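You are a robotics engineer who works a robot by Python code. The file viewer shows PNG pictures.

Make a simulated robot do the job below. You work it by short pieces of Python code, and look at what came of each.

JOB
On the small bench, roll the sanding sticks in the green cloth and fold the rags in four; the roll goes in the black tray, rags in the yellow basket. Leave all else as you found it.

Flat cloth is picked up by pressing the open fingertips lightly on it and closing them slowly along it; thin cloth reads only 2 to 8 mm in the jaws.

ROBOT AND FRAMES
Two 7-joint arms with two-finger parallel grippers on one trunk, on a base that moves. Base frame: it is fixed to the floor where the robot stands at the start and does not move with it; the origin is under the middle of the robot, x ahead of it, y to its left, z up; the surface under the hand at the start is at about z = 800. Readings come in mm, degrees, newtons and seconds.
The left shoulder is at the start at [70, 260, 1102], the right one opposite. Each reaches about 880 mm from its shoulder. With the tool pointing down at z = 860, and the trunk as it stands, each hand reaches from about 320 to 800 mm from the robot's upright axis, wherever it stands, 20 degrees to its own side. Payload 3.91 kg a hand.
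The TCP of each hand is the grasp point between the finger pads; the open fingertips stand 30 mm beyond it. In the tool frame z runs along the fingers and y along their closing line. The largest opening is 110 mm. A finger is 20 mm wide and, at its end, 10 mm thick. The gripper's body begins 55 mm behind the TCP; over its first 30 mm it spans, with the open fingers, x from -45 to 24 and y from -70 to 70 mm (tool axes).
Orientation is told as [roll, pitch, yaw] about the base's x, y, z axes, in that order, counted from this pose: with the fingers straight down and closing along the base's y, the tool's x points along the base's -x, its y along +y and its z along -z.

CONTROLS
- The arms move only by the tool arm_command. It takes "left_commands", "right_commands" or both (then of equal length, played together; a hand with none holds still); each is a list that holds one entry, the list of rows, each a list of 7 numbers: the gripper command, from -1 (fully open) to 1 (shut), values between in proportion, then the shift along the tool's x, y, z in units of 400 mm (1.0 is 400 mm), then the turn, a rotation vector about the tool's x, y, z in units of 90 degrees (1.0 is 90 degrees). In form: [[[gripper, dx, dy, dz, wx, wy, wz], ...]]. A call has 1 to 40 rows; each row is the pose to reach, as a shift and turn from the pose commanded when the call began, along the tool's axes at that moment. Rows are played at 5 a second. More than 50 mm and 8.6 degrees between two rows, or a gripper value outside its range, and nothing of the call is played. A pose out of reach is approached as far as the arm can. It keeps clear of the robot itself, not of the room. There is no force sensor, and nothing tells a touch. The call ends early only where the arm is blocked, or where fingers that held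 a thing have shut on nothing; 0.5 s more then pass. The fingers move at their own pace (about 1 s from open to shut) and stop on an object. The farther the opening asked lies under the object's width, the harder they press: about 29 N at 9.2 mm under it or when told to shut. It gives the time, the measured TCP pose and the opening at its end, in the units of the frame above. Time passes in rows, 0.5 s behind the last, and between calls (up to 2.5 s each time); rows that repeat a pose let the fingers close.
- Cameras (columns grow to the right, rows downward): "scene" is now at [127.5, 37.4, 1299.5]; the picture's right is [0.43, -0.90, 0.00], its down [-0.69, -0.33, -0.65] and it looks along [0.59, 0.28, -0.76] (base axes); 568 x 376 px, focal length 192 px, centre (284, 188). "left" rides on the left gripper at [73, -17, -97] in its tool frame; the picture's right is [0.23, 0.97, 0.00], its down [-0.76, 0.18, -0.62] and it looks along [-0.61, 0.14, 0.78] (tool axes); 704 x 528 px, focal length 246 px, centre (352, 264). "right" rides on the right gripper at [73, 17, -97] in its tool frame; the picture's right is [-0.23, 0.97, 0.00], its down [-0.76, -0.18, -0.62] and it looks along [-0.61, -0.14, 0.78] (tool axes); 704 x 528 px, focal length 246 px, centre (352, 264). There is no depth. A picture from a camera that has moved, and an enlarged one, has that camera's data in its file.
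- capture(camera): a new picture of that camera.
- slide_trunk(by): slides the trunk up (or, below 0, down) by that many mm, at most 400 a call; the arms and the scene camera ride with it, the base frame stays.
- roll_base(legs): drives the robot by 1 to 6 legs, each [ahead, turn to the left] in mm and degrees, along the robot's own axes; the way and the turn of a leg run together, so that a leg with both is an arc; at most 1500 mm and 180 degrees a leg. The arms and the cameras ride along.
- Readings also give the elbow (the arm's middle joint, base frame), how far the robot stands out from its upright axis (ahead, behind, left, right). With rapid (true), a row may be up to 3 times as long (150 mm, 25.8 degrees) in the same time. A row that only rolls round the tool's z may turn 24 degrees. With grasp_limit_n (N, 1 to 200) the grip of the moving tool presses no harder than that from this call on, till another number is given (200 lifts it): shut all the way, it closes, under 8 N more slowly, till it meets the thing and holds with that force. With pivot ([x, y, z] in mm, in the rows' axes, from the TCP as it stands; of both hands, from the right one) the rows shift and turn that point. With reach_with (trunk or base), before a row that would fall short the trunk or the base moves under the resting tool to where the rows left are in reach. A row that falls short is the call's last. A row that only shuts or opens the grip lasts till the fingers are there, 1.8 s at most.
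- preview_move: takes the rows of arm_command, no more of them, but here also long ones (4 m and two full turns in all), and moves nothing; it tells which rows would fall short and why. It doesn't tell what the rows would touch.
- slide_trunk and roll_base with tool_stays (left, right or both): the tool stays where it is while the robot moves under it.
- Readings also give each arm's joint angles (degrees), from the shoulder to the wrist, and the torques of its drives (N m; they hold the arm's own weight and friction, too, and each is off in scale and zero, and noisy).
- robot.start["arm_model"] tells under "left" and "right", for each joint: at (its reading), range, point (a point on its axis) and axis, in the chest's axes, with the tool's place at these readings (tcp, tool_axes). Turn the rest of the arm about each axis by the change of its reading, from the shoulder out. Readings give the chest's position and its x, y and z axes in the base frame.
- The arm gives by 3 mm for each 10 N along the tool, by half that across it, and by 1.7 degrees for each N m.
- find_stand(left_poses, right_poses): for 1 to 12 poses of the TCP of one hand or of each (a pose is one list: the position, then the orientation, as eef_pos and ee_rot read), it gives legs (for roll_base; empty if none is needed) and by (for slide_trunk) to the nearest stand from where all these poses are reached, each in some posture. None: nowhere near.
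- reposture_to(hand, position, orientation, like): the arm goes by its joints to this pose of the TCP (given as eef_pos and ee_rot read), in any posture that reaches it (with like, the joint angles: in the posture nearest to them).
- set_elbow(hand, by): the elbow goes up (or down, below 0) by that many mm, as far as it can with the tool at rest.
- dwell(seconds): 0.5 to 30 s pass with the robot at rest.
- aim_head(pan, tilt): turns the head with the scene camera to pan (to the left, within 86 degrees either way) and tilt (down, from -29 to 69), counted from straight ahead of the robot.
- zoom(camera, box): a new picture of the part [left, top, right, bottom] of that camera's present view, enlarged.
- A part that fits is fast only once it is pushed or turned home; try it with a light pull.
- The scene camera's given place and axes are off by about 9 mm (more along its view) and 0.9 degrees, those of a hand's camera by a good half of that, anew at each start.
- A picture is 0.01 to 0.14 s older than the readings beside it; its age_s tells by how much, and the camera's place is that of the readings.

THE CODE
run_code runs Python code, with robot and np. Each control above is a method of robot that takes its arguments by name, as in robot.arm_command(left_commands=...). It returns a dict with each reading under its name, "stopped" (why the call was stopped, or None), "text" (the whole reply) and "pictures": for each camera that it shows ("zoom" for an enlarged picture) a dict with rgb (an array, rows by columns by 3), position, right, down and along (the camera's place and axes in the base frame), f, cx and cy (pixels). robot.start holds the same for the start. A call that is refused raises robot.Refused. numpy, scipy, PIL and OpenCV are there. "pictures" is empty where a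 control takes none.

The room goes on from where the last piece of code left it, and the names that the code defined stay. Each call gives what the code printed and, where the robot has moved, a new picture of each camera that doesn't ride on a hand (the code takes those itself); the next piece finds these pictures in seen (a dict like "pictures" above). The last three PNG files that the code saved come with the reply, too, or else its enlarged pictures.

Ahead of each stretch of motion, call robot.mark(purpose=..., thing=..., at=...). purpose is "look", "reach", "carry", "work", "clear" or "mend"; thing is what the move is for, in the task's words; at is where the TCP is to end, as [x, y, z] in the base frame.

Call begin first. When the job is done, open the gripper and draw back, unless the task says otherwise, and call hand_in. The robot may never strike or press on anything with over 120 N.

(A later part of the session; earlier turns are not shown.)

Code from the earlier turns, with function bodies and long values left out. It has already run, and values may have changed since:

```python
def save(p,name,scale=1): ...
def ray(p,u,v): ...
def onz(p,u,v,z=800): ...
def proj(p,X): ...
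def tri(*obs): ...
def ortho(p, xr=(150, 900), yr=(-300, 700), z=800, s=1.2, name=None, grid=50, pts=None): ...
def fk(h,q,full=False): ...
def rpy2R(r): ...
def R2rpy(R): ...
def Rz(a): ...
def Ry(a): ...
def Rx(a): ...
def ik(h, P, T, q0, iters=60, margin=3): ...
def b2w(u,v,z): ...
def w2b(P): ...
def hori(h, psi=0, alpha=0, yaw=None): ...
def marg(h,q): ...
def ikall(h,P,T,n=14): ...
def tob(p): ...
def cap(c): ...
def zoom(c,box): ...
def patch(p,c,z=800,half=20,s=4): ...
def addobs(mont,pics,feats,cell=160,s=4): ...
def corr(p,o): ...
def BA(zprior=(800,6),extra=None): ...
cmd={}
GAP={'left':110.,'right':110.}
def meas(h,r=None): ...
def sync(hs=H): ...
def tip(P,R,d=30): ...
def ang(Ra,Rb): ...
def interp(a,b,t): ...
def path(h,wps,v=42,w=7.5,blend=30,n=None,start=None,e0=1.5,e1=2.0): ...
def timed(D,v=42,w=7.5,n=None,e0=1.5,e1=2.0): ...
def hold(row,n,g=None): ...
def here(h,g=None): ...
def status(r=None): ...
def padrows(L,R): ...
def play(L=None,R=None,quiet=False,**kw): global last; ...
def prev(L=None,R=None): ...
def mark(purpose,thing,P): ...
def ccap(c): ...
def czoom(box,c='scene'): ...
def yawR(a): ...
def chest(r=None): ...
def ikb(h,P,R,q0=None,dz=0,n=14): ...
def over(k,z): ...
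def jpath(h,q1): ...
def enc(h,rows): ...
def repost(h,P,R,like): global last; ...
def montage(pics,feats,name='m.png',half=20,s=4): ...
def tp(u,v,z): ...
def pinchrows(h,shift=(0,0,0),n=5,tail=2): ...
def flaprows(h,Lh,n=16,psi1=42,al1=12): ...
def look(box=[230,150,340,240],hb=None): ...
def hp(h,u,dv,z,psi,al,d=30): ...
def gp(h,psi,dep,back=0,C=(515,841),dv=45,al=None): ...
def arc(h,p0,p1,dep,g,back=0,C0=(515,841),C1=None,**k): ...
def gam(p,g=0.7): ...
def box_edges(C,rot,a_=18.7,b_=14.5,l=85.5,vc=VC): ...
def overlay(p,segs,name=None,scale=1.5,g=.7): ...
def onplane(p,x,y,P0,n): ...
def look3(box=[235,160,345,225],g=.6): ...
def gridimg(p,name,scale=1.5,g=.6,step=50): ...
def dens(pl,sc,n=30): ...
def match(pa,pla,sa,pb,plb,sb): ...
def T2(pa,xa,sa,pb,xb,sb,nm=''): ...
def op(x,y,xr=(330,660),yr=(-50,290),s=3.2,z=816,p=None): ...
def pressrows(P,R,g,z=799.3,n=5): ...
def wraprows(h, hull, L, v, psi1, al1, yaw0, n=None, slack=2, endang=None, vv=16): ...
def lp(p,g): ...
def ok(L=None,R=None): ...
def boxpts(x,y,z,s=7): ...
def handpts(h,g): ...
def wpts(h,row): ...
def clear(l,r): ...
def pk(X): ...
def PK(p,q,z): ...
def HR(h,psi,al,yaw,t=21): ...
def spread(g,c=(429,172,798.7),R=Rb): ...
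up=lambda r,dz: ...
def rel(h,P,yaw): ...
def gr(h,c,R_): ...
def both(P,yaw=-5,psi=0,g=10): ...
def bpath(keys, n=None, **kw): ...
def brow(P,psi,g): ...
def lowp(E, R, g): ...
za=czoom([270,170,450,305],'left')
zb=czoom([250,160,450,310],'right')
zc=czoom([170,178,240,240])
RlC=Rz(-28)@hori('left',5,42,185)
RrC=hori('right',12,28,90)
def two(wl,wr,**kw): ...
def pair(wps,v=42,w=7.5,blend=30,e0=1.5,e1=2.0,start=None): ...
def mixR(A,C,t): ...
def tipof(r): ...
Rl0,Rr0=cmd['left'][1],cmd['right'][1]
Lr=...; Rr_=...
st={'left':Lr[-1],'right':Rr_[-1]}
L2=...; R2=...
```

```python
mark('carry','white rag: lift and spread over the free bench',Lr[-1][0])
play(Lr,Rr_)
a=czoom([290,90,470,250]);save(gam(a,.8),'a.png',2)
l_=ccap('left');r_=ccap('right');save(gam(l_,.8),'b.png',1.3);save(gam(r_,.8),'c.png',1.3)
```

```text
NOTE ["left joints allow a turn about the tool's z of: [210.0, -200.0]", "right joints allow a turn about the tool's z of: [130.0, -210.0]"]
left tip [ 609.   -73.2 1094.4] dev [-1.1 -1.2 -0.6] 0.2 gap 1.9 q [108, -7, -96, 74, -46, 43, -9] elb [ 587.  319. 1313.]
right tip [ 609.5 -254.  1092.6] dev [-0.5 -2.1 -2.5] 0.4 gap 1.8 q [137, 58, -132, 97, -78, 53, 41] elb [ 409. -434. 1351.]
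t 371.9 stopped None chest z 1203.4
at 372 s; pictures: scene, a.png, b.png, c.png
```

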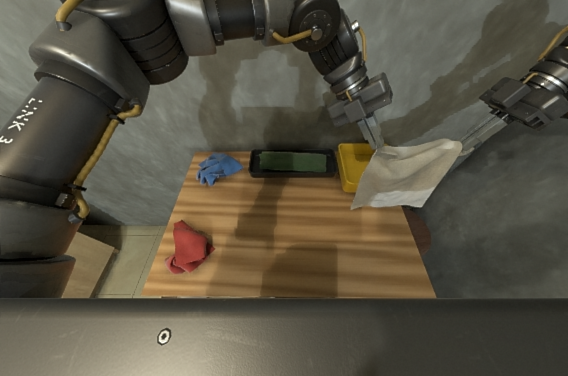

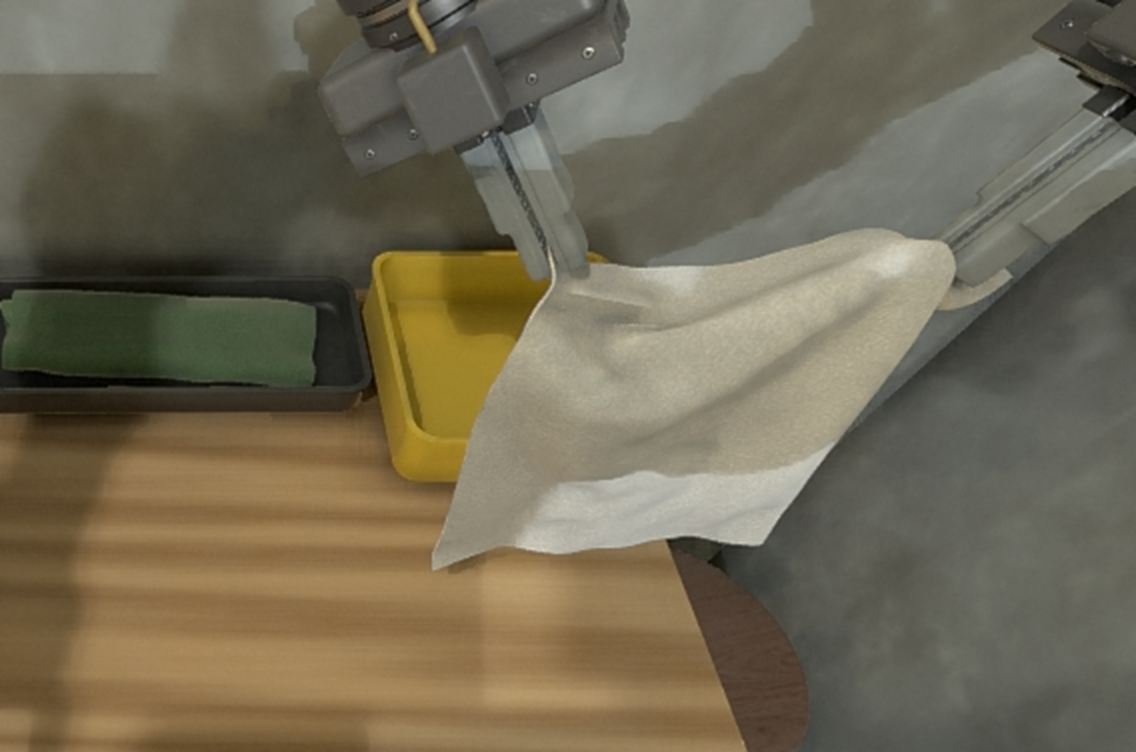

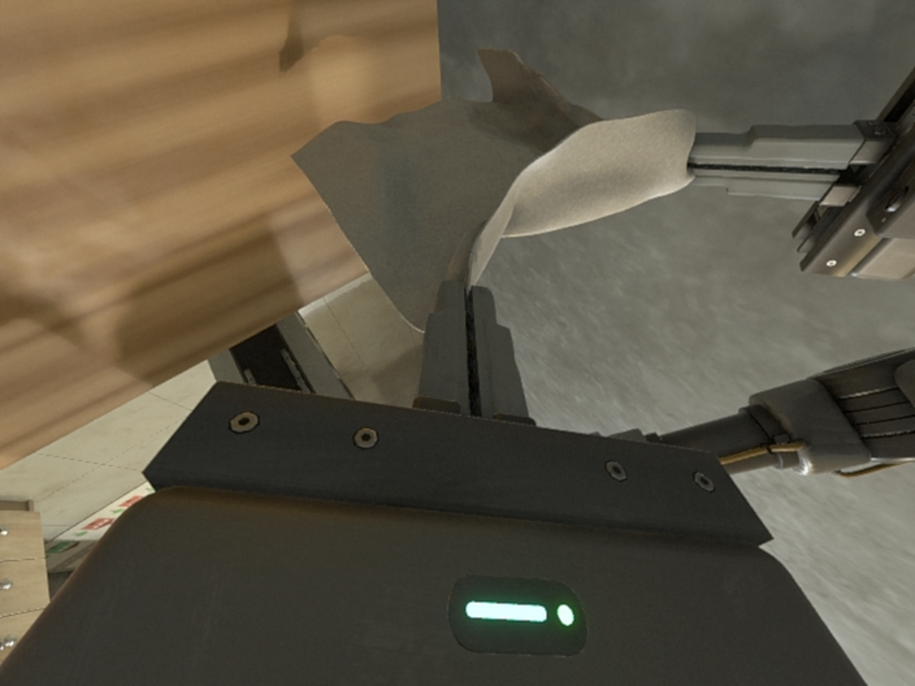

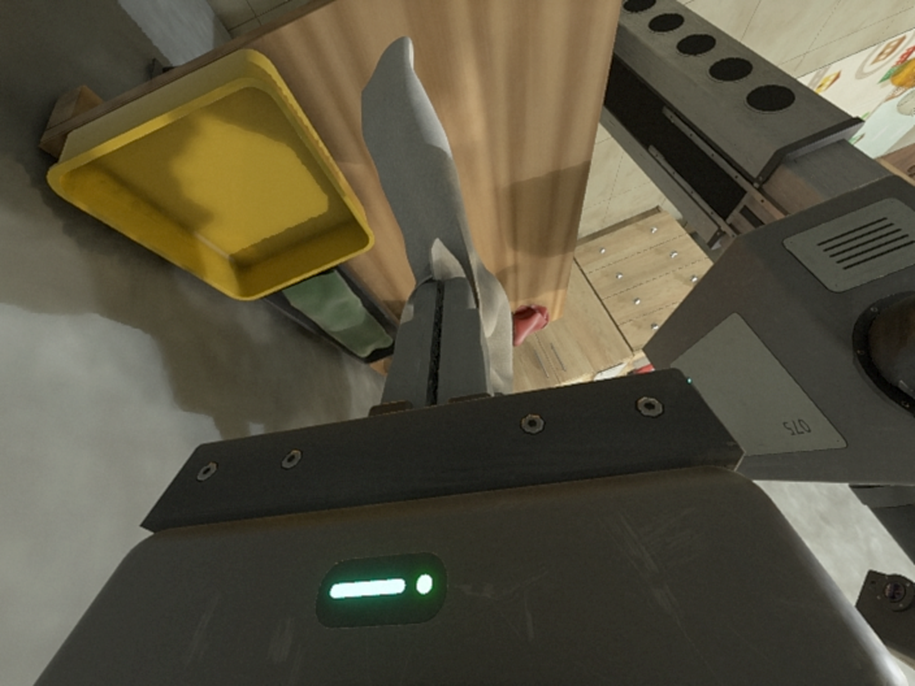

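```python
zl=czoom([210,20,560,280],'left');save(gam(zl,.6),'b.png',1.6)
zr=czoom([230,10,450,320],'right');save(gam(zr,.6),'c.png',1.6)
BL=T2(a,(433,569),2,l_,(291,156),1.3,'BL');BR=T2(a,(762,546),2,l_,(478,50),1.3,'BR');BR2=T2(a,(762,546),2,r_,(408,38),1.3,'BR2')
print(np.linalg.norm(BL-BR),np.linalg.norm(BL-tipof(meas('left'))),np.linalg.norm(BR-tipof(meas('right'))))
```

```text
BL [571.5 -69.5 862. ] 0.9
BR [ 594.9 -292.6  850.4] 7.5
BR2 [ 571.8 -267.7  894.5] 1.1
224.60347269132927 235.36565854385725 245.6970030168458
at 372 s; pictures: b.png, c.png
```

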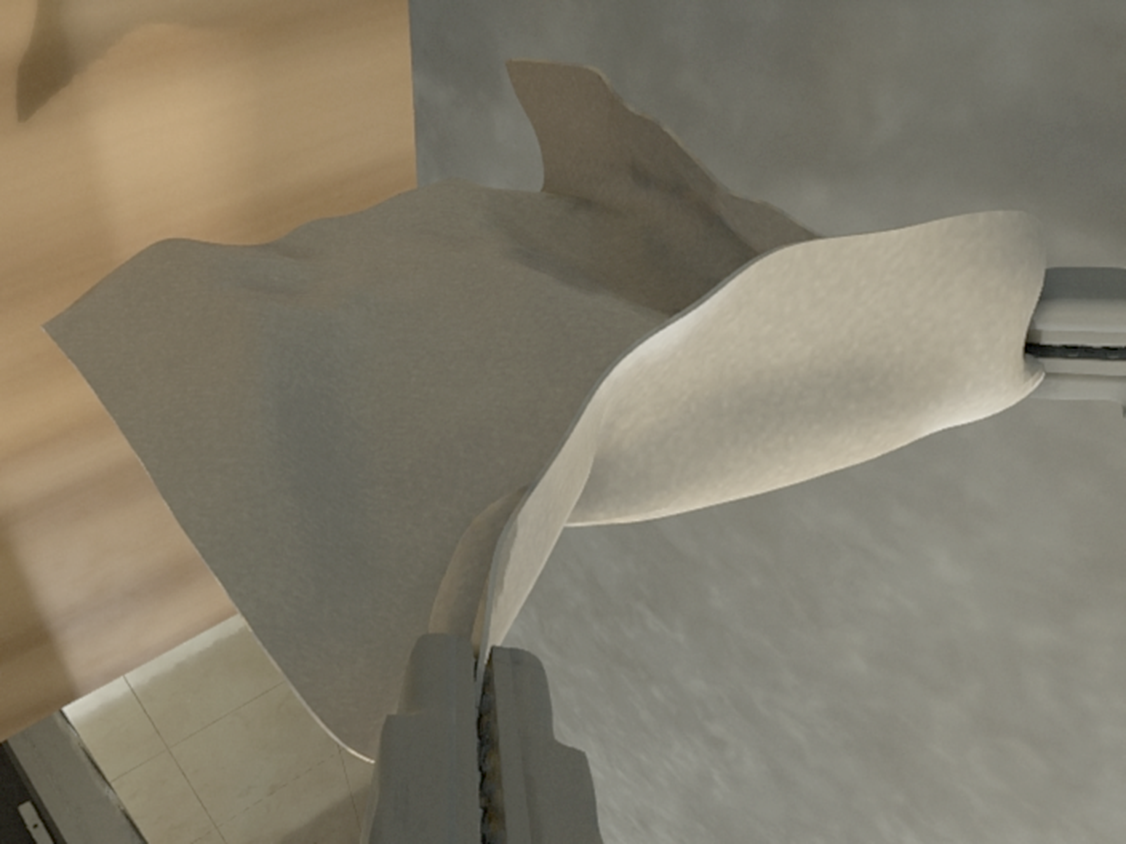

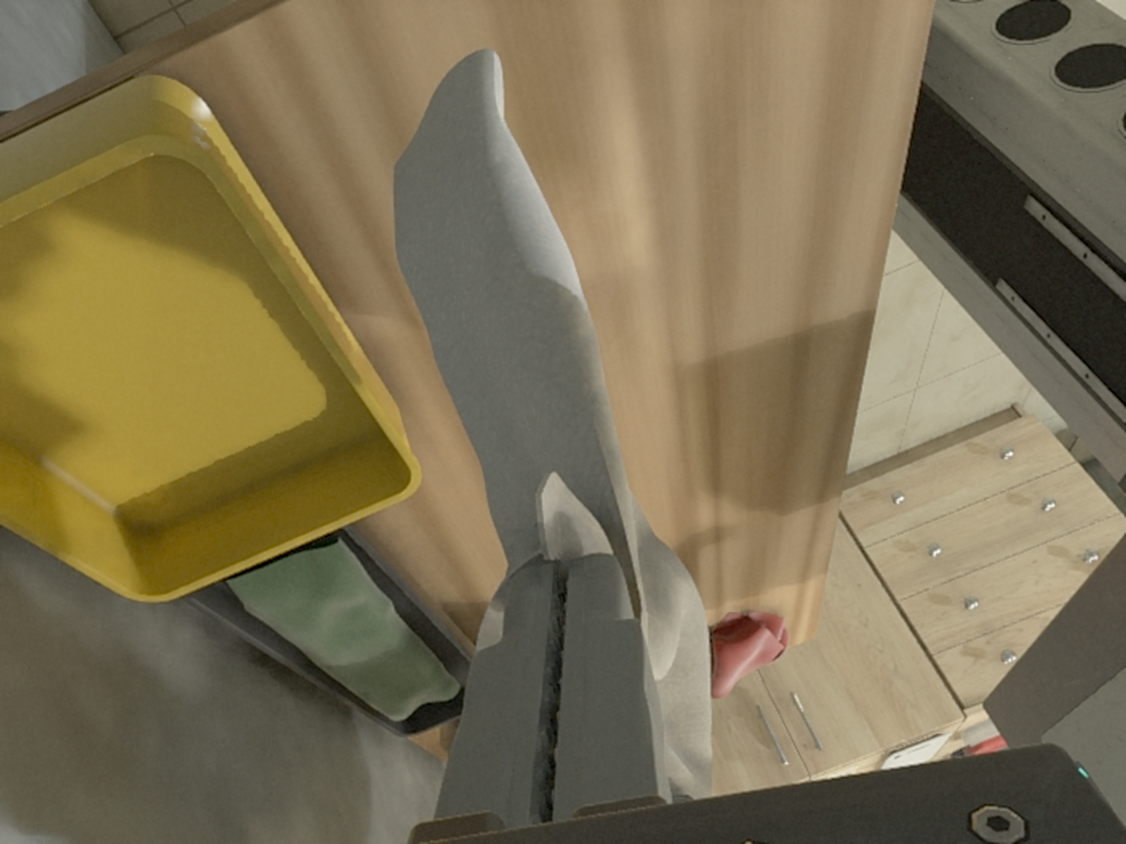

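```python
a=czoom([345,125,480,215]);save(gam(a,.8),'a.png',2)
zl=czoom([210,20,560,280],'left');save(gam(zl,.6),'b.png',1.6)
print(np.linalg.norm(tipof(meas('left'))-tipof(meas('right'))))
```

```text
180.7788507619003
at 372 s; pictures: a.png, b.png
```

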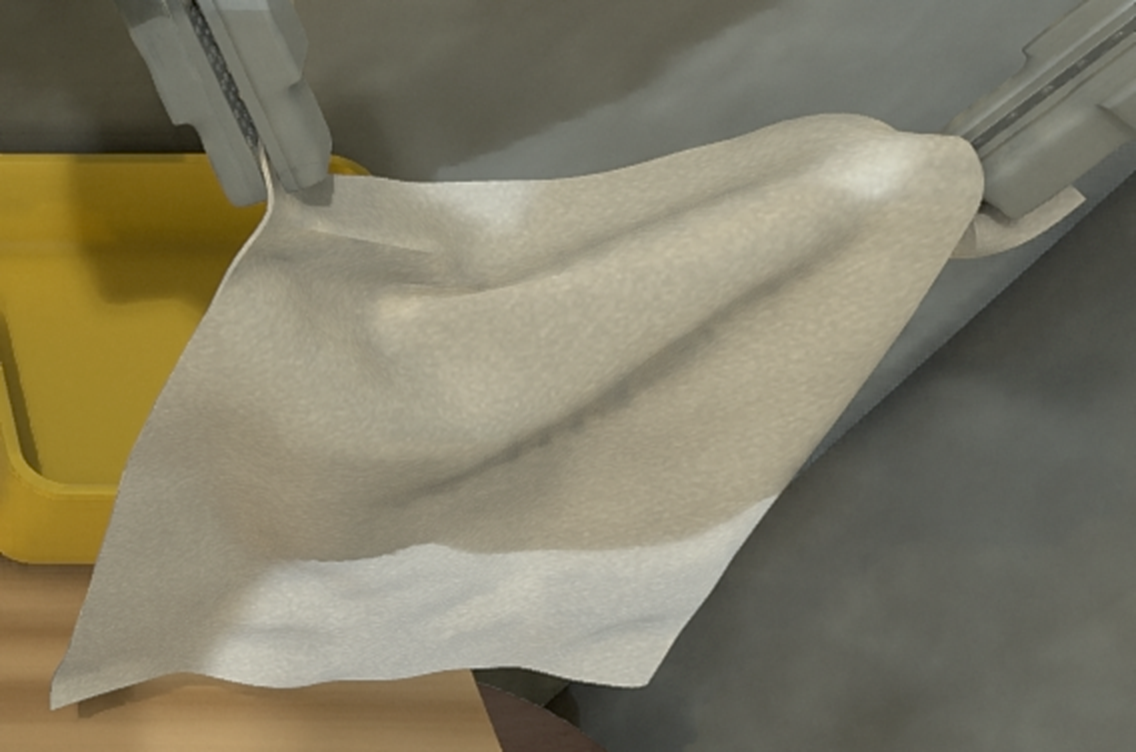

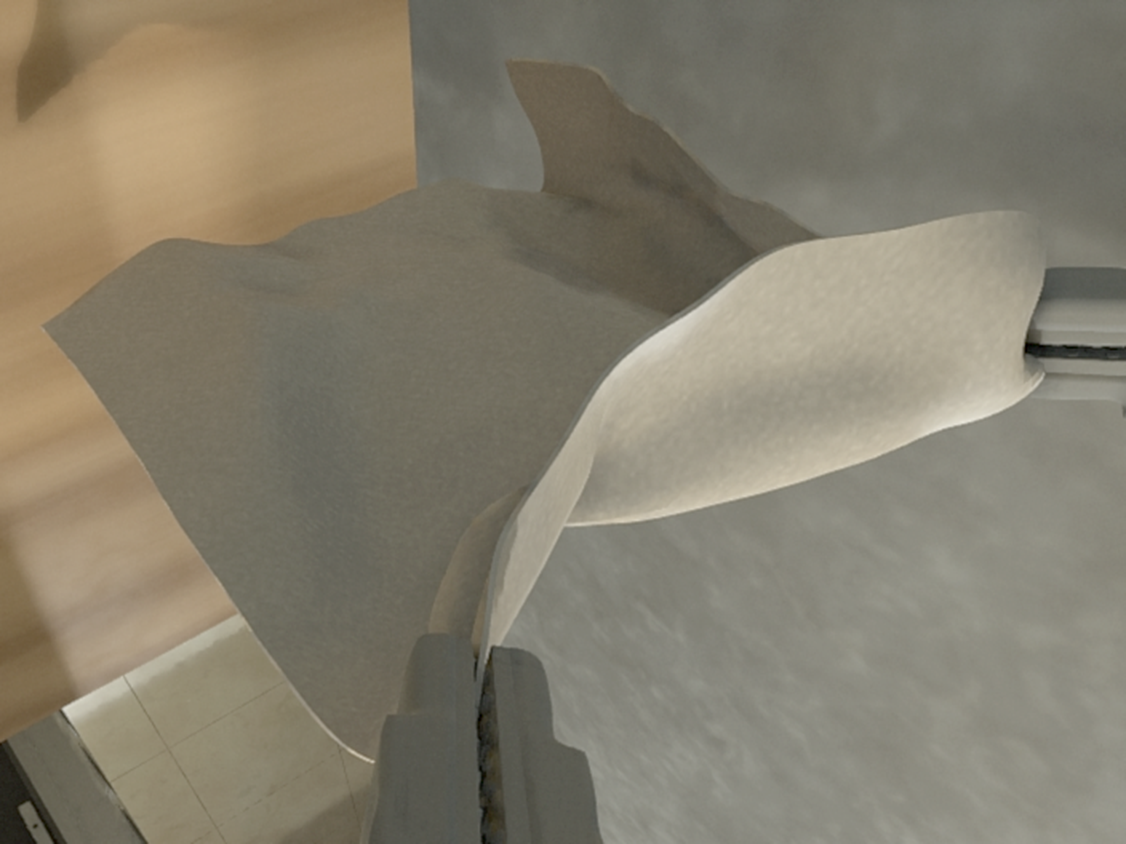

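```python
E=match(zl,[(500,645),(565,525),(640,519),(760,492),(900,448),(1000,408),(1042,385)],1.6,a,[(290,180),(330,177),(430,182),(560,180),(700,155),(780,125),(820,114),(850,113),(880,121),(900,132)],2)
Pl=tipof(meas('left'));Pr=tipof(meas('right'))
Q=np.vstack([Pl,E,Pr]);print(np.linalg.norm(np.diff(Q,axis=0),axis=1).round(1),np.linalg.norm(np.diff(Q,axis=0),axis=1).sum())
BL=T2(a,(52,709),2,zl,(43,325),1.6,'BL')
T2(a,(648,686),2,zl,(505,60),1.6,'BR?');T2(a,(648,686),2,zl,(600,70),1.6,'BR?');T2(a,(648,686),2,zr,(493,52),1.6,'BR r');T2(zl,(505,60),1.6,zr,(493,52),1.6,'BR lr')
Eb=match(zl,[(43,325),(165,239),(265,244),(330,217),(430,183),(540,191),(535,130),(505,60)],1.6,a,[(52,709),(180,673),(280,688),(400,680),(505,667),(570,680),(648,686)],2)
print(np.linalg.norm(np.diff(Eb,axis=0),axis=1).sum())
```

```text
(np.float64(500.0), np.float64(645.0)) [ 611.6  -81.7 1093.7] 0.1 (314, 178)
(np.float64(565.0), np.float64(525.0)) [ 621.2 -105.2 1084.3] 0.1 (377, 179)
(np.float64(640.0), np.float64(519.0)) [ 616.3 -122.3 1088.3] 0.3 (452, 182)
(np.float64(760.0), np.float64(492.0)) [ 611.7 -153.2 1095. ] 0.1 (588, 175)
(np.float64(900.0), np.float64(448.0)) [ 613.4 -186.6 1105.4] 0.2 (737, 141)
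(np.float64(1000.0), np.float64(408.0)) [ 616.6 -210.7 1112.1] 0.0 (843, 113)
(np.float64(1042.0), np.float64(385.0)) [ 617.1 -222.5 1111.7] 4.5 (880, 121)
[ 9.  27.  18.3 32.  35.  25.3 11.8 37.6] 195.8859991658265
BL [573.9 -68.  865.4] 0.3
BR? [ 593.9 -296.6  845.4] 8.4
BR? [ 592.1 -305.8  864.9] 11.1
BR r [ 570.1 -268.4  894.2] 0.3
BR lr [ 586.1 -264.3  869.7] 19.1
(np.float64(43.0), np.float64(325.0)) [573.9 -68.  865.4] 0.5 (52, 709)
(np.float64(165.0), np.float64(239.0)) [ 587.6 -117.1  869.1] 0.4 (180, 673)
(np.float64(265.0), np.float64(244.0)) [ 578.3 -150.8  875.1] 0.4 (284, 688)
(np.float64(330.0), np.float64(217.0)) [ 579.9 -178.1  876.6] 0.5 (360, 683)
(np.float64(430.0), np.float64(183.0)) [ 582.1 -219.5  882.9] 0.3 (480, 670)
(np.float64(540.0), np.float64(191.0)) [ 570.5 -266.6  893.4] 0.0 (640, 685)
(np.float64(535.0), np.float64(130.0)) [ 581.9 -279.6  873.4] 0.0 (632, 685)
(np.float64(505.0), np.float64(60.0)) [ 597.2 -282.8  848.7] 0.3 (588, 681)
261.125902927934
at 372 s; pictures: none, as the robot has not moved
```

```python
for q in [(505,60),(600,70),(540,191),(720,185)]:
    match(zl,[q],1.6,zr,[(640,560),(585,300),(550,215),(505,120),(500,58),(490,50),(470,54),(440,85),(420,135),(395,170),(397,250),(430,330),(480,470),(505,570)],1.6)
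for X in [(597,-283,849),(570,-268,894)]:
    print(proj(zr,np.array(X,float))*1.6,proj(a,np.array(X,float))*2,proj(zl,np.array(X,float))*1.6)
print(zl['position'],zr['position'],a['position'])
z2=czoom([345,25,470,130],'left');save(gam(z2,.5),'b.png',1.4)
save(gam(ccap('left'),.6),'a.png',1.5)
```

```text
(np.float64(505.0), np.float64(60.0)) [ 626.4 -223.9  919.3] 0.0 (414, 290)
(np.float64(600.0), np.float64(70.0)) [ 623.9 -247.6  938.1] 0.0 (399, 255)
(np.float64(540.0), np.float64(191.0)) [ 570.  -267.2  892.6] 0.0 (494, 53)
(np.float64(720.0), np.float64(185.0)) [ 624.8 -220.8 1014.6] 0.0 (481, 473)
[373.05029466 -27.81159389] [589.80117471 681.33765048] [505.55332358  60.85219164]
[494.03866992  51.90344102] [645.91655496 685.80038539] [543.66661569 191.93679576]
[ 729.21546189  -15.71180247 1167.90144981] [ 604.01210428 -381.35116986 1177.3411885 ] [ 288.78432459  129.21542284 1394.77696455]
at 372 s; pictures: b.png, a.png
```

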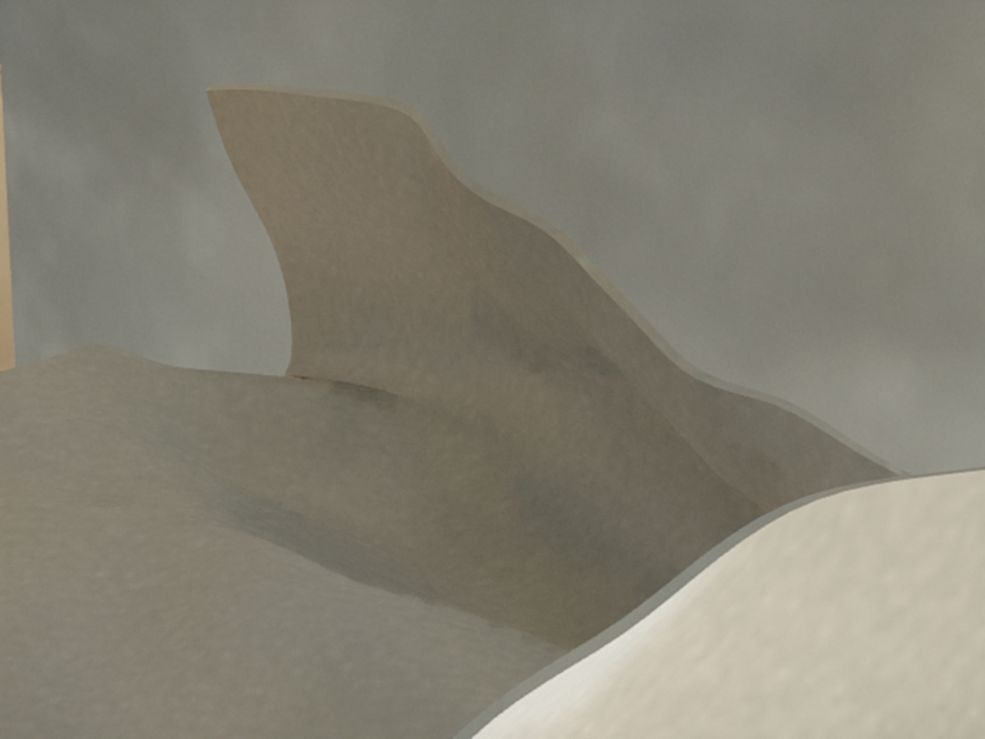

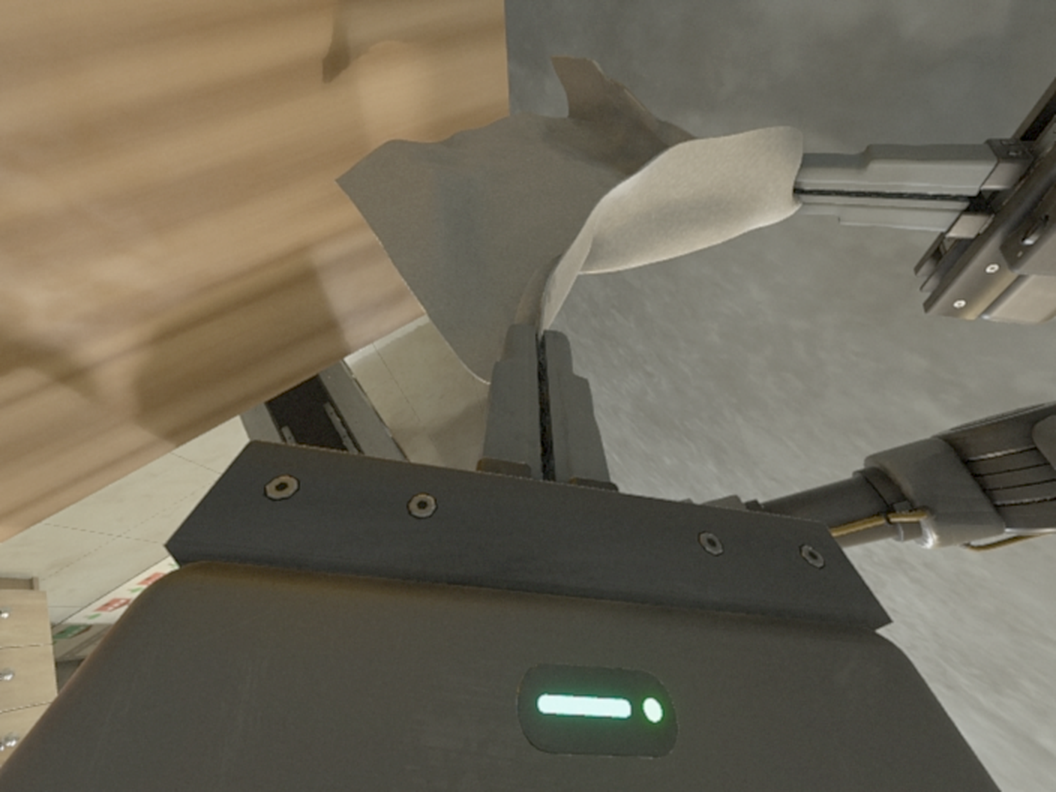

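```python
T2(zl,(505,60),1.6,zr,(395,170),1.6,'BR')
E=match(zl,[(487,600),(520,500),(570,440),(610,370),(680,310),(770,250),(870,234),(950,217),(1020,212)],1.6,a,[(290,180),(330,177),(430,182),(560,180),(700,155),(780,125),(820,114),(850,113),(880,121),(900,132)],2)
Q=np.vstack([Pl,E,Pr]);print(np.linalg.norm(np.diff(Q,axis=0),axis=1).round(1),np.linalg.norm(np.diff(Q,axis=0),axis=1).sum())
print(Pl,Pr)
```

```text
BR [ 615.1 -247.8  890.8] 0.5
(np.float64(487.0), np.float64(600.0)) [ 617.7  -83.3 1087.6] 0.0 (305, 179)
(np.float64(520.0), np.float64(500.0)) [ 627.7  -97.5 1079.1] 0.1 (333, 177)
(np.float64(570.0), np.float64(440.0)) [ 631. -113. 1075.] 0.1 (380, 180)
(np.float64(610.0), np.float64(370.0)) [ 636.5 -127.6 1069.3] 0.2 (417, 181)
(np.float64(680.0), np.float64(310.0)) [ 639.5 -148.5 1066.6] 0.4 (482, 181)
(np.float64(770.0), np.float64(250.0)) [ 642.  -175.  1065.4] 0.4 (569, 178)
(np.float64(870.0), np.float64(234.0)) [ 641.3 -197.5 1073. ] 0.3 (663, 162)
(np.float64(950.0), np.float64(217.0)) [ 642.1 -215.1 1080.1] 0.2 (740, 140)
(np.float64(1020.0), np.float64(212.0)) [ 642.3 -228.2 1088.2] 0.0 (805, 118)
[14.9 19.4 16.4 16.6 21.3 26.7 23.7 19.  15.4 41.9] 215.2440108073503
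[ 608.98348648  -73.18535684 1094.36666998] [ 609.54841162 -253.95463249 1092.59389806]
at 372 s; pictures: none, as the robot has not moved
```

```python
RrC=Rz(35)@hori('right',0,25,90)
Lr,Rr_=pair([((635,-62,1052),RlC,(635,-268,1052),RrC)],v=22,w=6,e1=3)
ok(Lr,Rr_)
mark('work','white rag: stretch and lower to the bench',Lr[-1][0])
play(Lr,Rr_)
a=czoom([335,125,480,235]);save(gam(a,.8),'a.png',2)
l_=ccap('left');r_=ccap('right');save(gam(l_,.6),'b.png',1.4);save(gam(r_,.6),'c.png',1.4)
```

```text
9 rows: every row is in reach
NOTE ["left joints allow a turn about the tool's z of: [200.0, -210.0]", "right joints allow a turn about the tool's z of: [170.0, -170.0]"]
left tip [ 634.1  -63.1 1051.8] dev [-0.9 -1.1 -0.2] 0.1 gap 1.9 q [104, -7, -100, 70, -44, 44, -14] elb [ 593.  318. 1288.]
right tip [ 633.7 -269.  1049.4] dev [-1.4 -1.  -2.6] 0.3 gap 1.8 q [133, 49, -141, 92, -73, 51, 1] elb [ 451. -399. 1365.]
t 375.0 stopped None chest z 1203.1
at 377 s; pictures: scene, a.png, b.png, c.png
```

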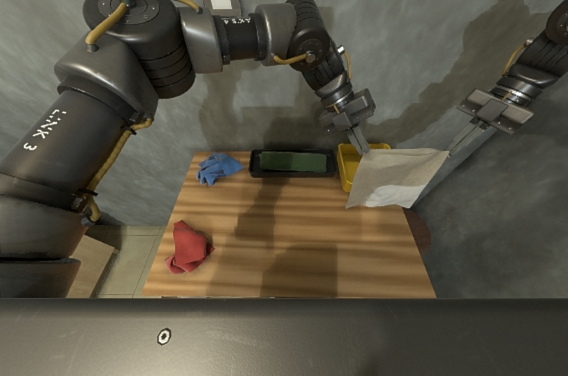

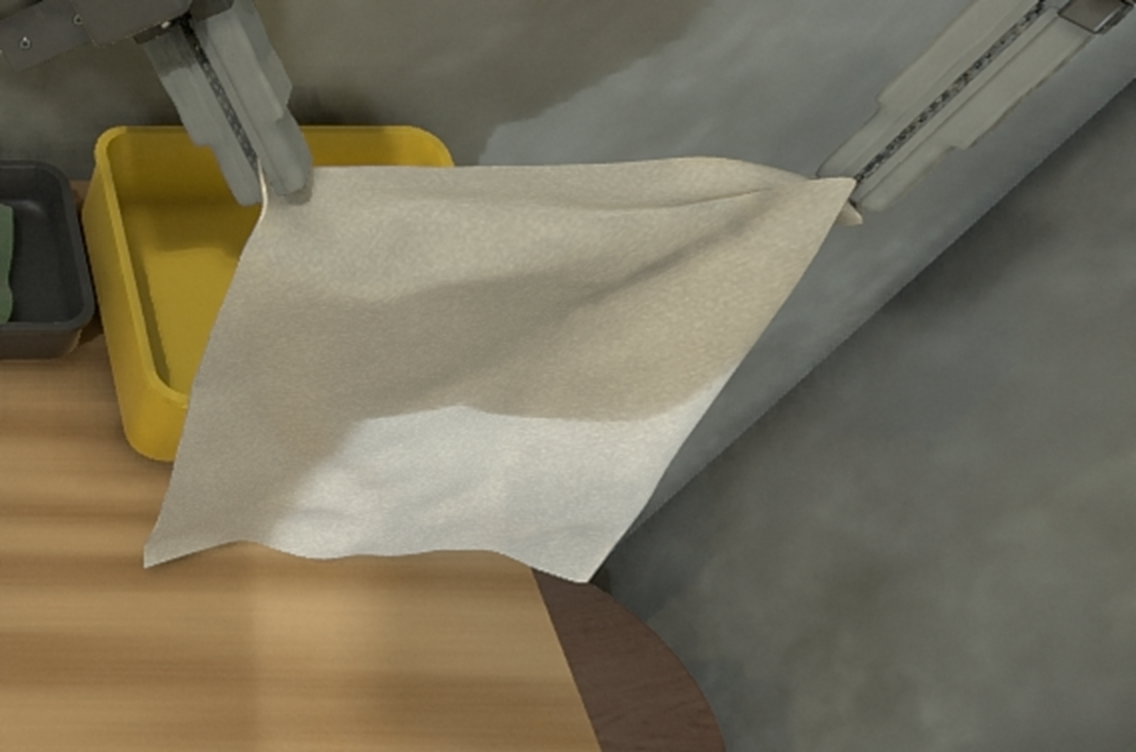

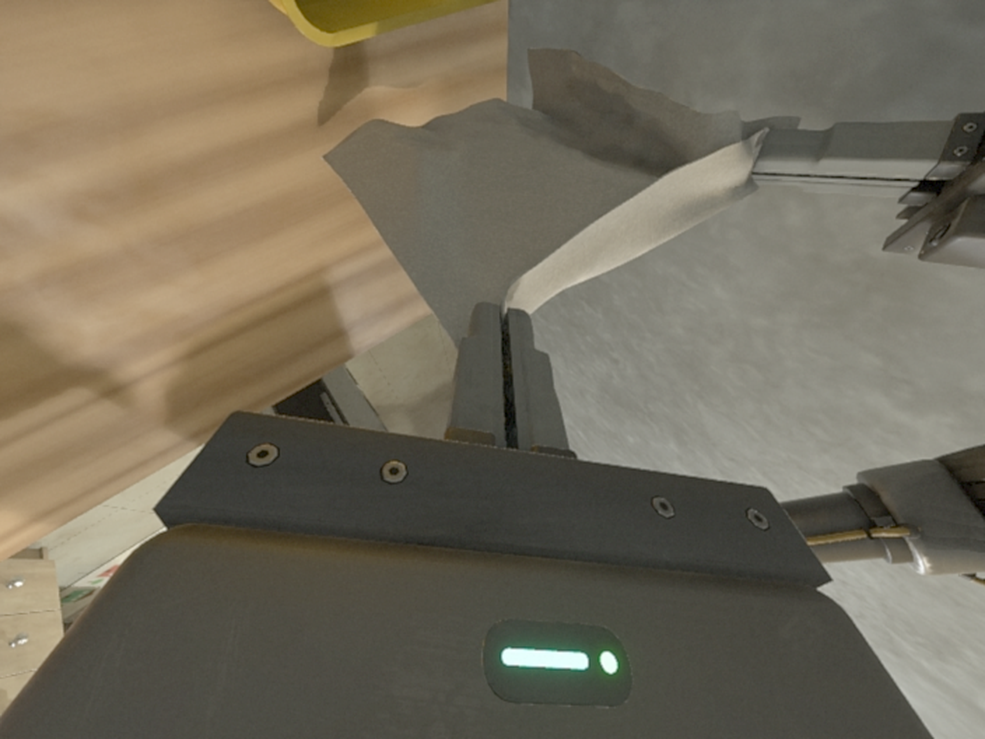

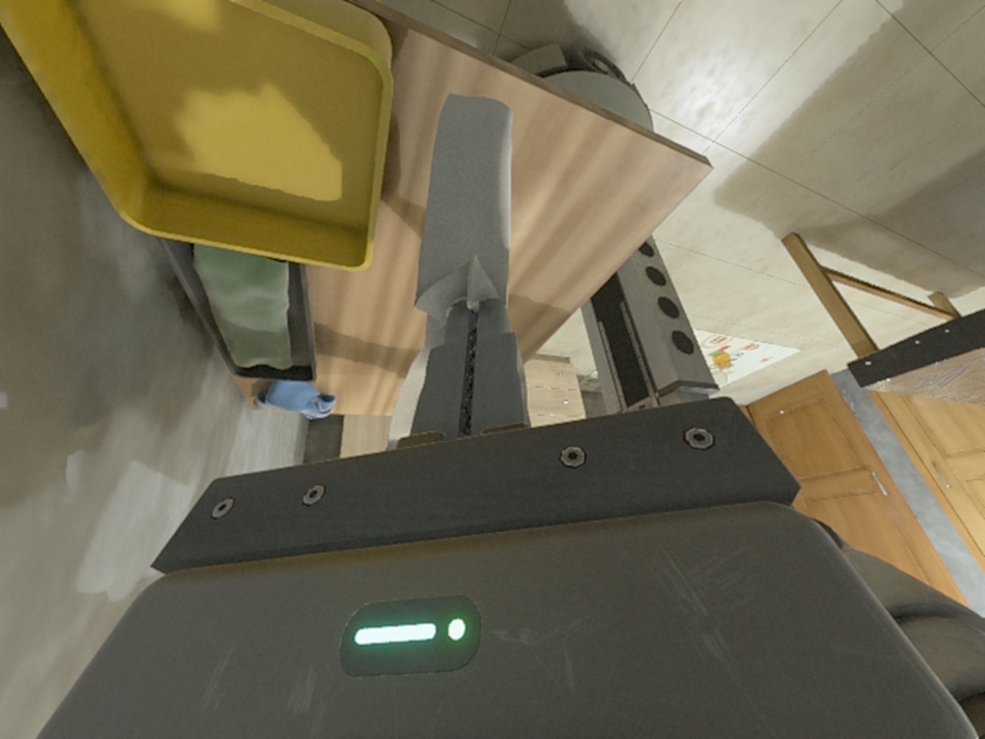

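```python
a=czoom([335,125,480,235]);l_=ccap('left');r_=ccap('right')
BL=T2(a,(145,567),2,l_,(323,157),1.4,'BL');T2(a,(588,582),2,r_,(508,108),1.4,'bend');T2(l_,(528,49),1.4,r_,(450,95),1.4,'BR')
T2(l_,(737,111),1.4,r_,(416,305),1.4,'side top');T2(l_,(769,128),1.4,r_,(428,335),1.4,'?');T2(l_,(800,117),1.4,r_,(475,256),1.4,'tip');T2(a,(861,222),2,r_,(475,256),1.4,'tip');T2(a,(855,179),2,l_,(757,194),1.4,'nearpt')
zl=czoom([470,50,620,170],'left');save(gam(zl,.6),'b.png',1.5)
zr=czoom([260,150,410,320],'right');save(gam(zr,.6),'c.png',1.5)
zs=czoom([425,135,470,170]);save(gam(zs,.8),'a.png',1.8)
```

```text
BL [603.7 -68.4 822.7] 0.1
bend [ 590.3 -267.2  841. ] 2.9
BR [ 636.6 -258.7  841.8] 0.2
side top [ 658.3 -248.7 1031.5] 0.3
? [ 654.5 -253.5 1050.7] 0.5
tip [ 647.5 -301.1 1048.1] 1.1
tip [ 640.5 -287.4 1030.8] 1.7
nearpt [ 624.2 -253.9 1066.1] 0.8
at 378 s; pictures: b.png, c.png, a.png
```

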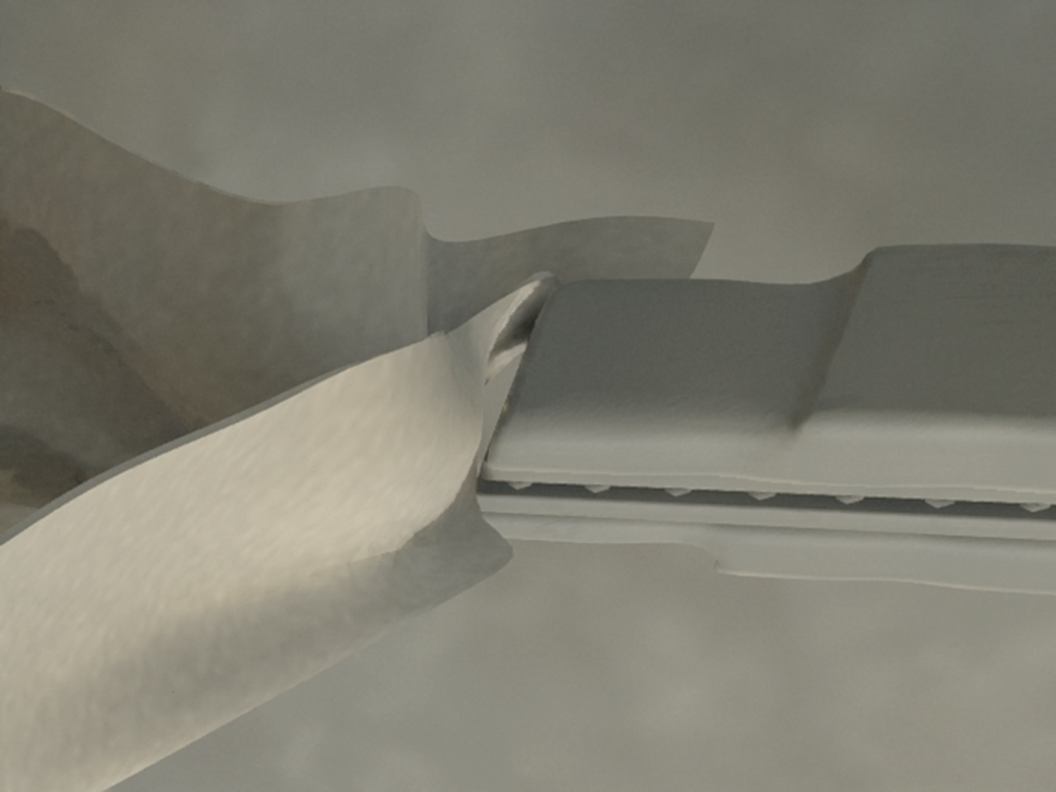

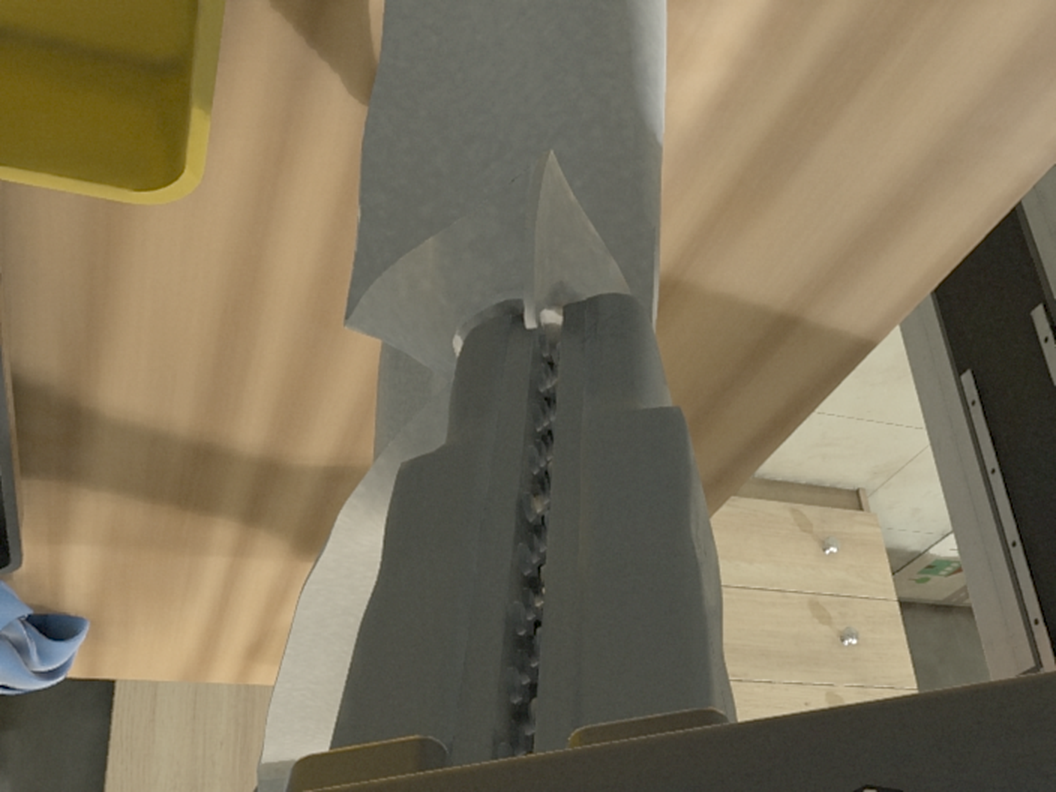

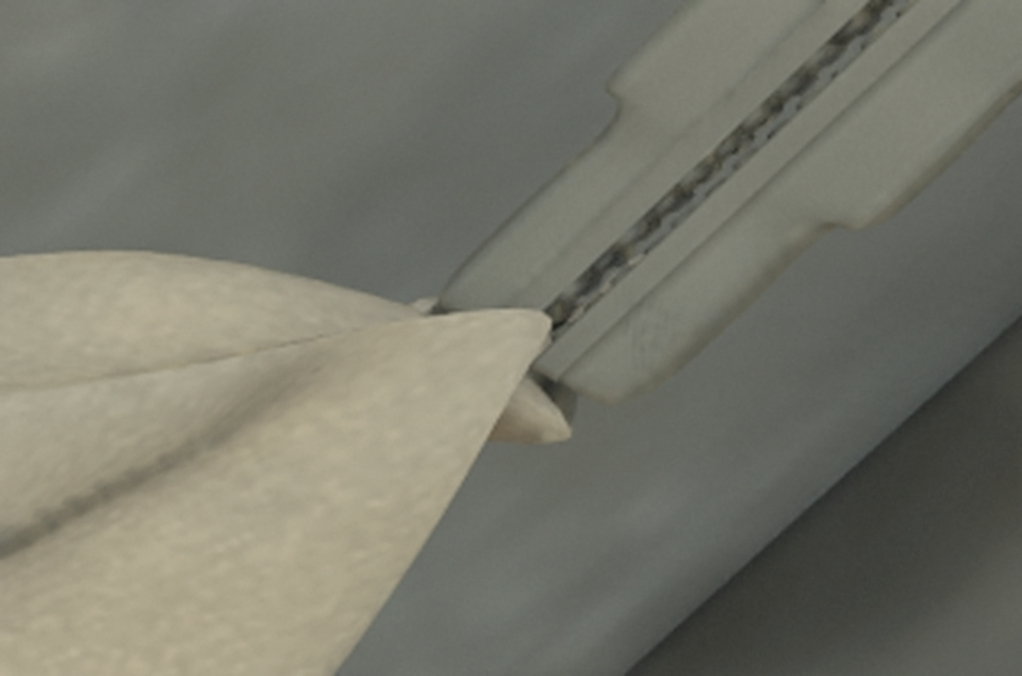

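```python
Lr,Rr_=pair([((640,-63,1027),RlC,(644,-270,1007),RrC),((606,-46,1003),RlC,(610,-253,986),RrC),((560,-42,968),RlC,(562,-249,955),RrC)],v=20,w=6,blend=12)
ok(Lr,Rr_)
mark('work','white rag: lay its lower half on the bench',Lr[-1][0])
play(Lr,Rr_)
a=czoom([320,150,480,270]);save(gam(a,.8),'a.png',2)
l_=ccap('left');r_=ccap('right');save(gam(l_,.6),'b.png',1.4);save(gam(r_,.6),'c.png',1.4)
```

```text
10 rows: every row is in reach
NOTE ["left joints allow a turn about the tool's z of: [190.0, -200.0]", "right joints allow a turn about the tool's z of: [160.0, -180.0]"]
left tip [559.4 -42.3 968. ] dev [-0.6 -0.3 -0. ] 0.1 gap 1.9 q [95, -1, -101, 91, -40, 25, -9] elb [ 608.  359. 1232.]
right tip [ 561.2 -249.7  953. ] dev [-0.9 -0.7 -2. ] 0.4 gap 1.8 q [121, 64, -130, 112, -69, 33, 13] elb [ 415. -456. 1284.]
t 380.6 stopped None chest z 1202.5
at 381 s; pictures: scene, a.png, b.png, c.png
```

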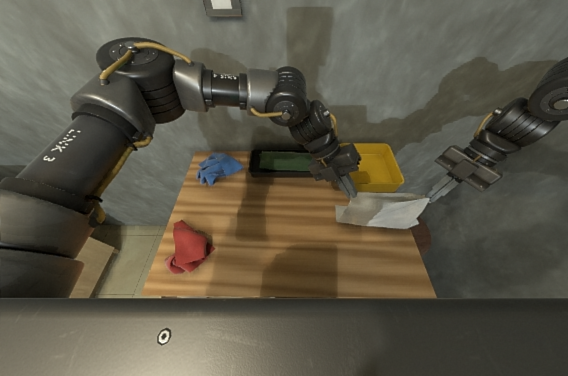

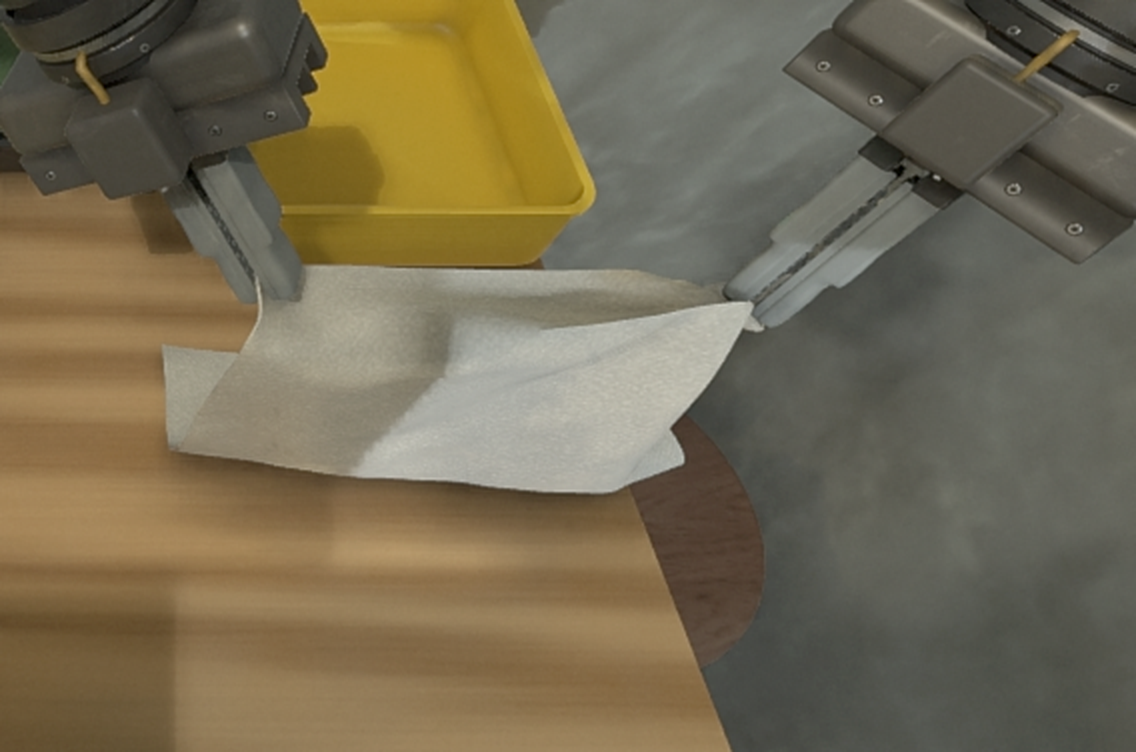

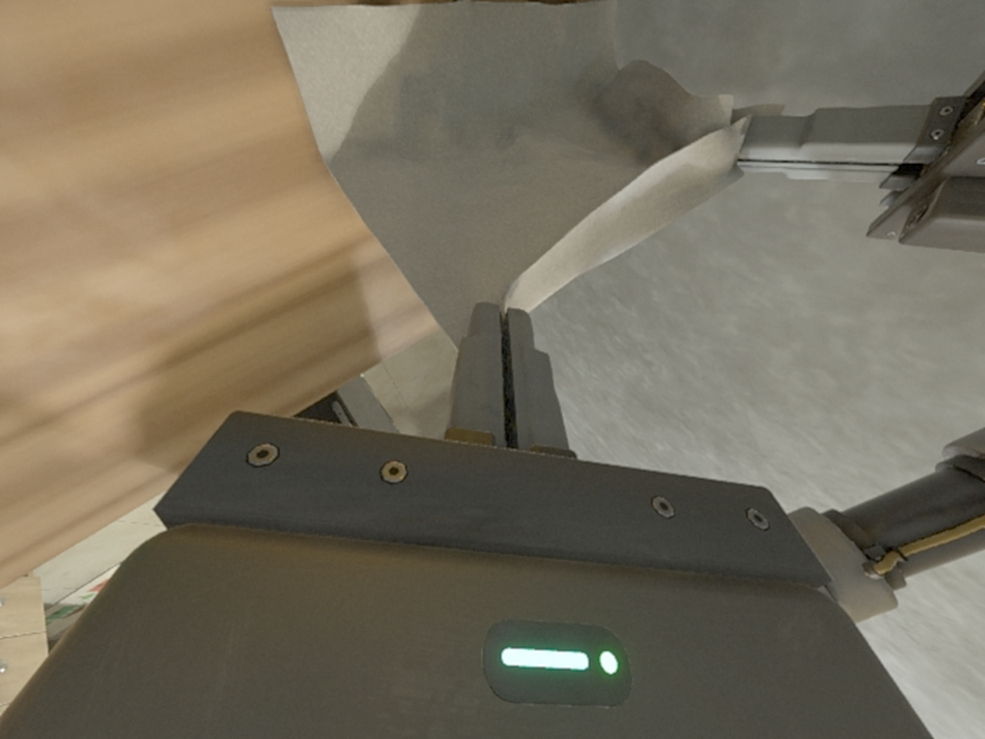

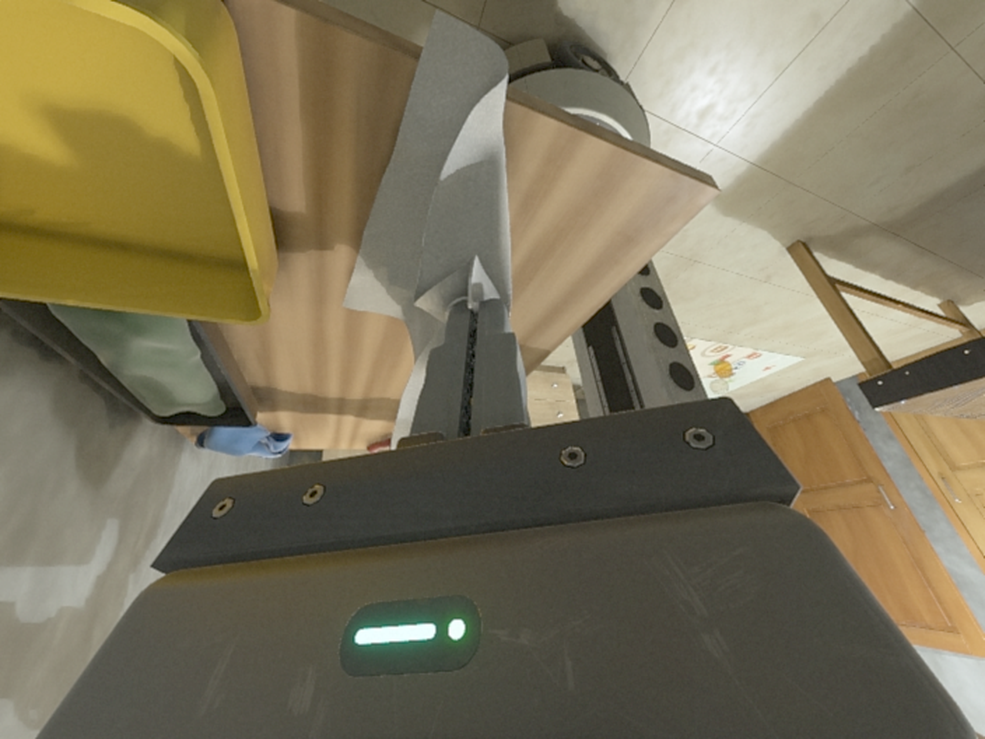

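```python
BL=onz(a,163/2,346/2,802);print(BL,onz(l_,273/1.4,7/1.4,802),onz(r_,343/1.4,305/1.4,802))
BR=onz(r_,437/1.4,12/1.4,802);print(BR,onz(r_,420/1.4,55/1.4,802),onz(l_,617/1.4,0,802),np.linalg.norm(BR-BL))
print(onz(l_,325/1.4,160/1.4,806),onz(a,172/2,450/2,810),onz(a,615/2,492/2,812))
print('edge',[onz(r_,x/1.4,y/1.4,800.3).round(1) for x,y in [(300,12),(415,55),(510,97),(715,188)]])
```

```text
[625.3317721  -41.13514138 802.        ] [625.2984797 -40.5312544 802.       ] [625.35617551 -43.26476122 802.        ]
[ 589.32210152 -295.82504626  802.        ] [ 593.66934529 -276.06256403  802.        ] [ 591.33123653 -285.4468256   802.        ] 257.22294614742526
[560.39116056 -34.58558449 806.        ] [558.29595655 -35.05556756 810.        ] [ 536.76472465 -256.60431197  812.        ]
edge [array([ 651.7, -271.5,  800.3]), array([ 596.1, -274.5,  800.3]), array([ 538.4, -274.5,  800.3]), array([ 352.5, -274.2,  800.3])]
at 381 s; pictures: none, as the robot has not moved
```

```python
OBS={'basket':((670,-284,800),(884,-66,862)),'tray':((741,-67,800),(881,280,832)),'bench':((344,-274.5,760),(890,529,800.3)),'wall':((893,-700,0),(1000,900,2000))}
def obs(h,rows):
    out={}
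    for k,(lo,hi) in OBS.items():
        d=1e9
        for r in rows:
            W=wpts(h,r);q=np.maximum(np.array(lo)-W,W-np.array(hi));dd=np.linalg.norm(np.maximum(q,0),axis=1)+np.minimum(q.max(1),0);d=min(d,dd.min())
        out[k]=round(float(d),1)
    return out
RlF=Rz(-6)@RlC;RrF=Rz(-8)@RrC
Lr,Rr_=pair([((522,-42,925),RlF,(497,-248,915),RrF),((572,-49,888),RlF,(546,-256,885),RrF),((606,-54,836),RlF,(580,-261,836),RrF)],v=24,w=6,blend=[25,30,0])
print(obs('left',Lr),obs('right',Rr_),obs('left',[(tip((613,-55,815),RlF),RlF,20)]))
ok(Lr,Rr_)
mark('work','white rag: first fold',Lr[-1][0])
play(Lr,Rr_)
a=czoom([320,170,450,270]);save(gam(a,.8),'a.png',2)
l_=ccap('left');r_=ccap('right');save(gam(l_,.6),'b.png',1.4);save(gam(r_,.6),'c.png',1.4)
```

```text
{'basket': 45.1, 'tray': 46.2, 'bench': 27.7, 'wall': 98.8} {'basket': 40.1, 'tray': 217.1, 'bench': 31.5, 'wall': 198.7} {'basket': 31.1, 'tray': 25.2, 'bench': 0.1, 'wall': 91.8}
10 rows: every row is in reach
NOTE ["left joints allow a turn about the tool's z of: [170.0, -240.0]", "right joints allow a turn about the tool's z of: [160.0, -180.0]"]
left tip [605.6 -54.5 835.5] dev [-0.4 -0.6 -0.5] 0.1 gap 1.9 q [84, -12, -115, 63, -36, 37, -29] elb [ 595.  293. 1155.]
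right tip [ 578.8 -261.2  833.4] dev [-1.2 -0.3 -2.7] 0.3 gap 1.8 q [97, 64, -121, 101, -60, 23, 11] elb [ 433. -455. 1210.]
t 383.2 stopped None chest z 1203.1
at 383 s; pictures: scene, a.png, b.png, c.png
```

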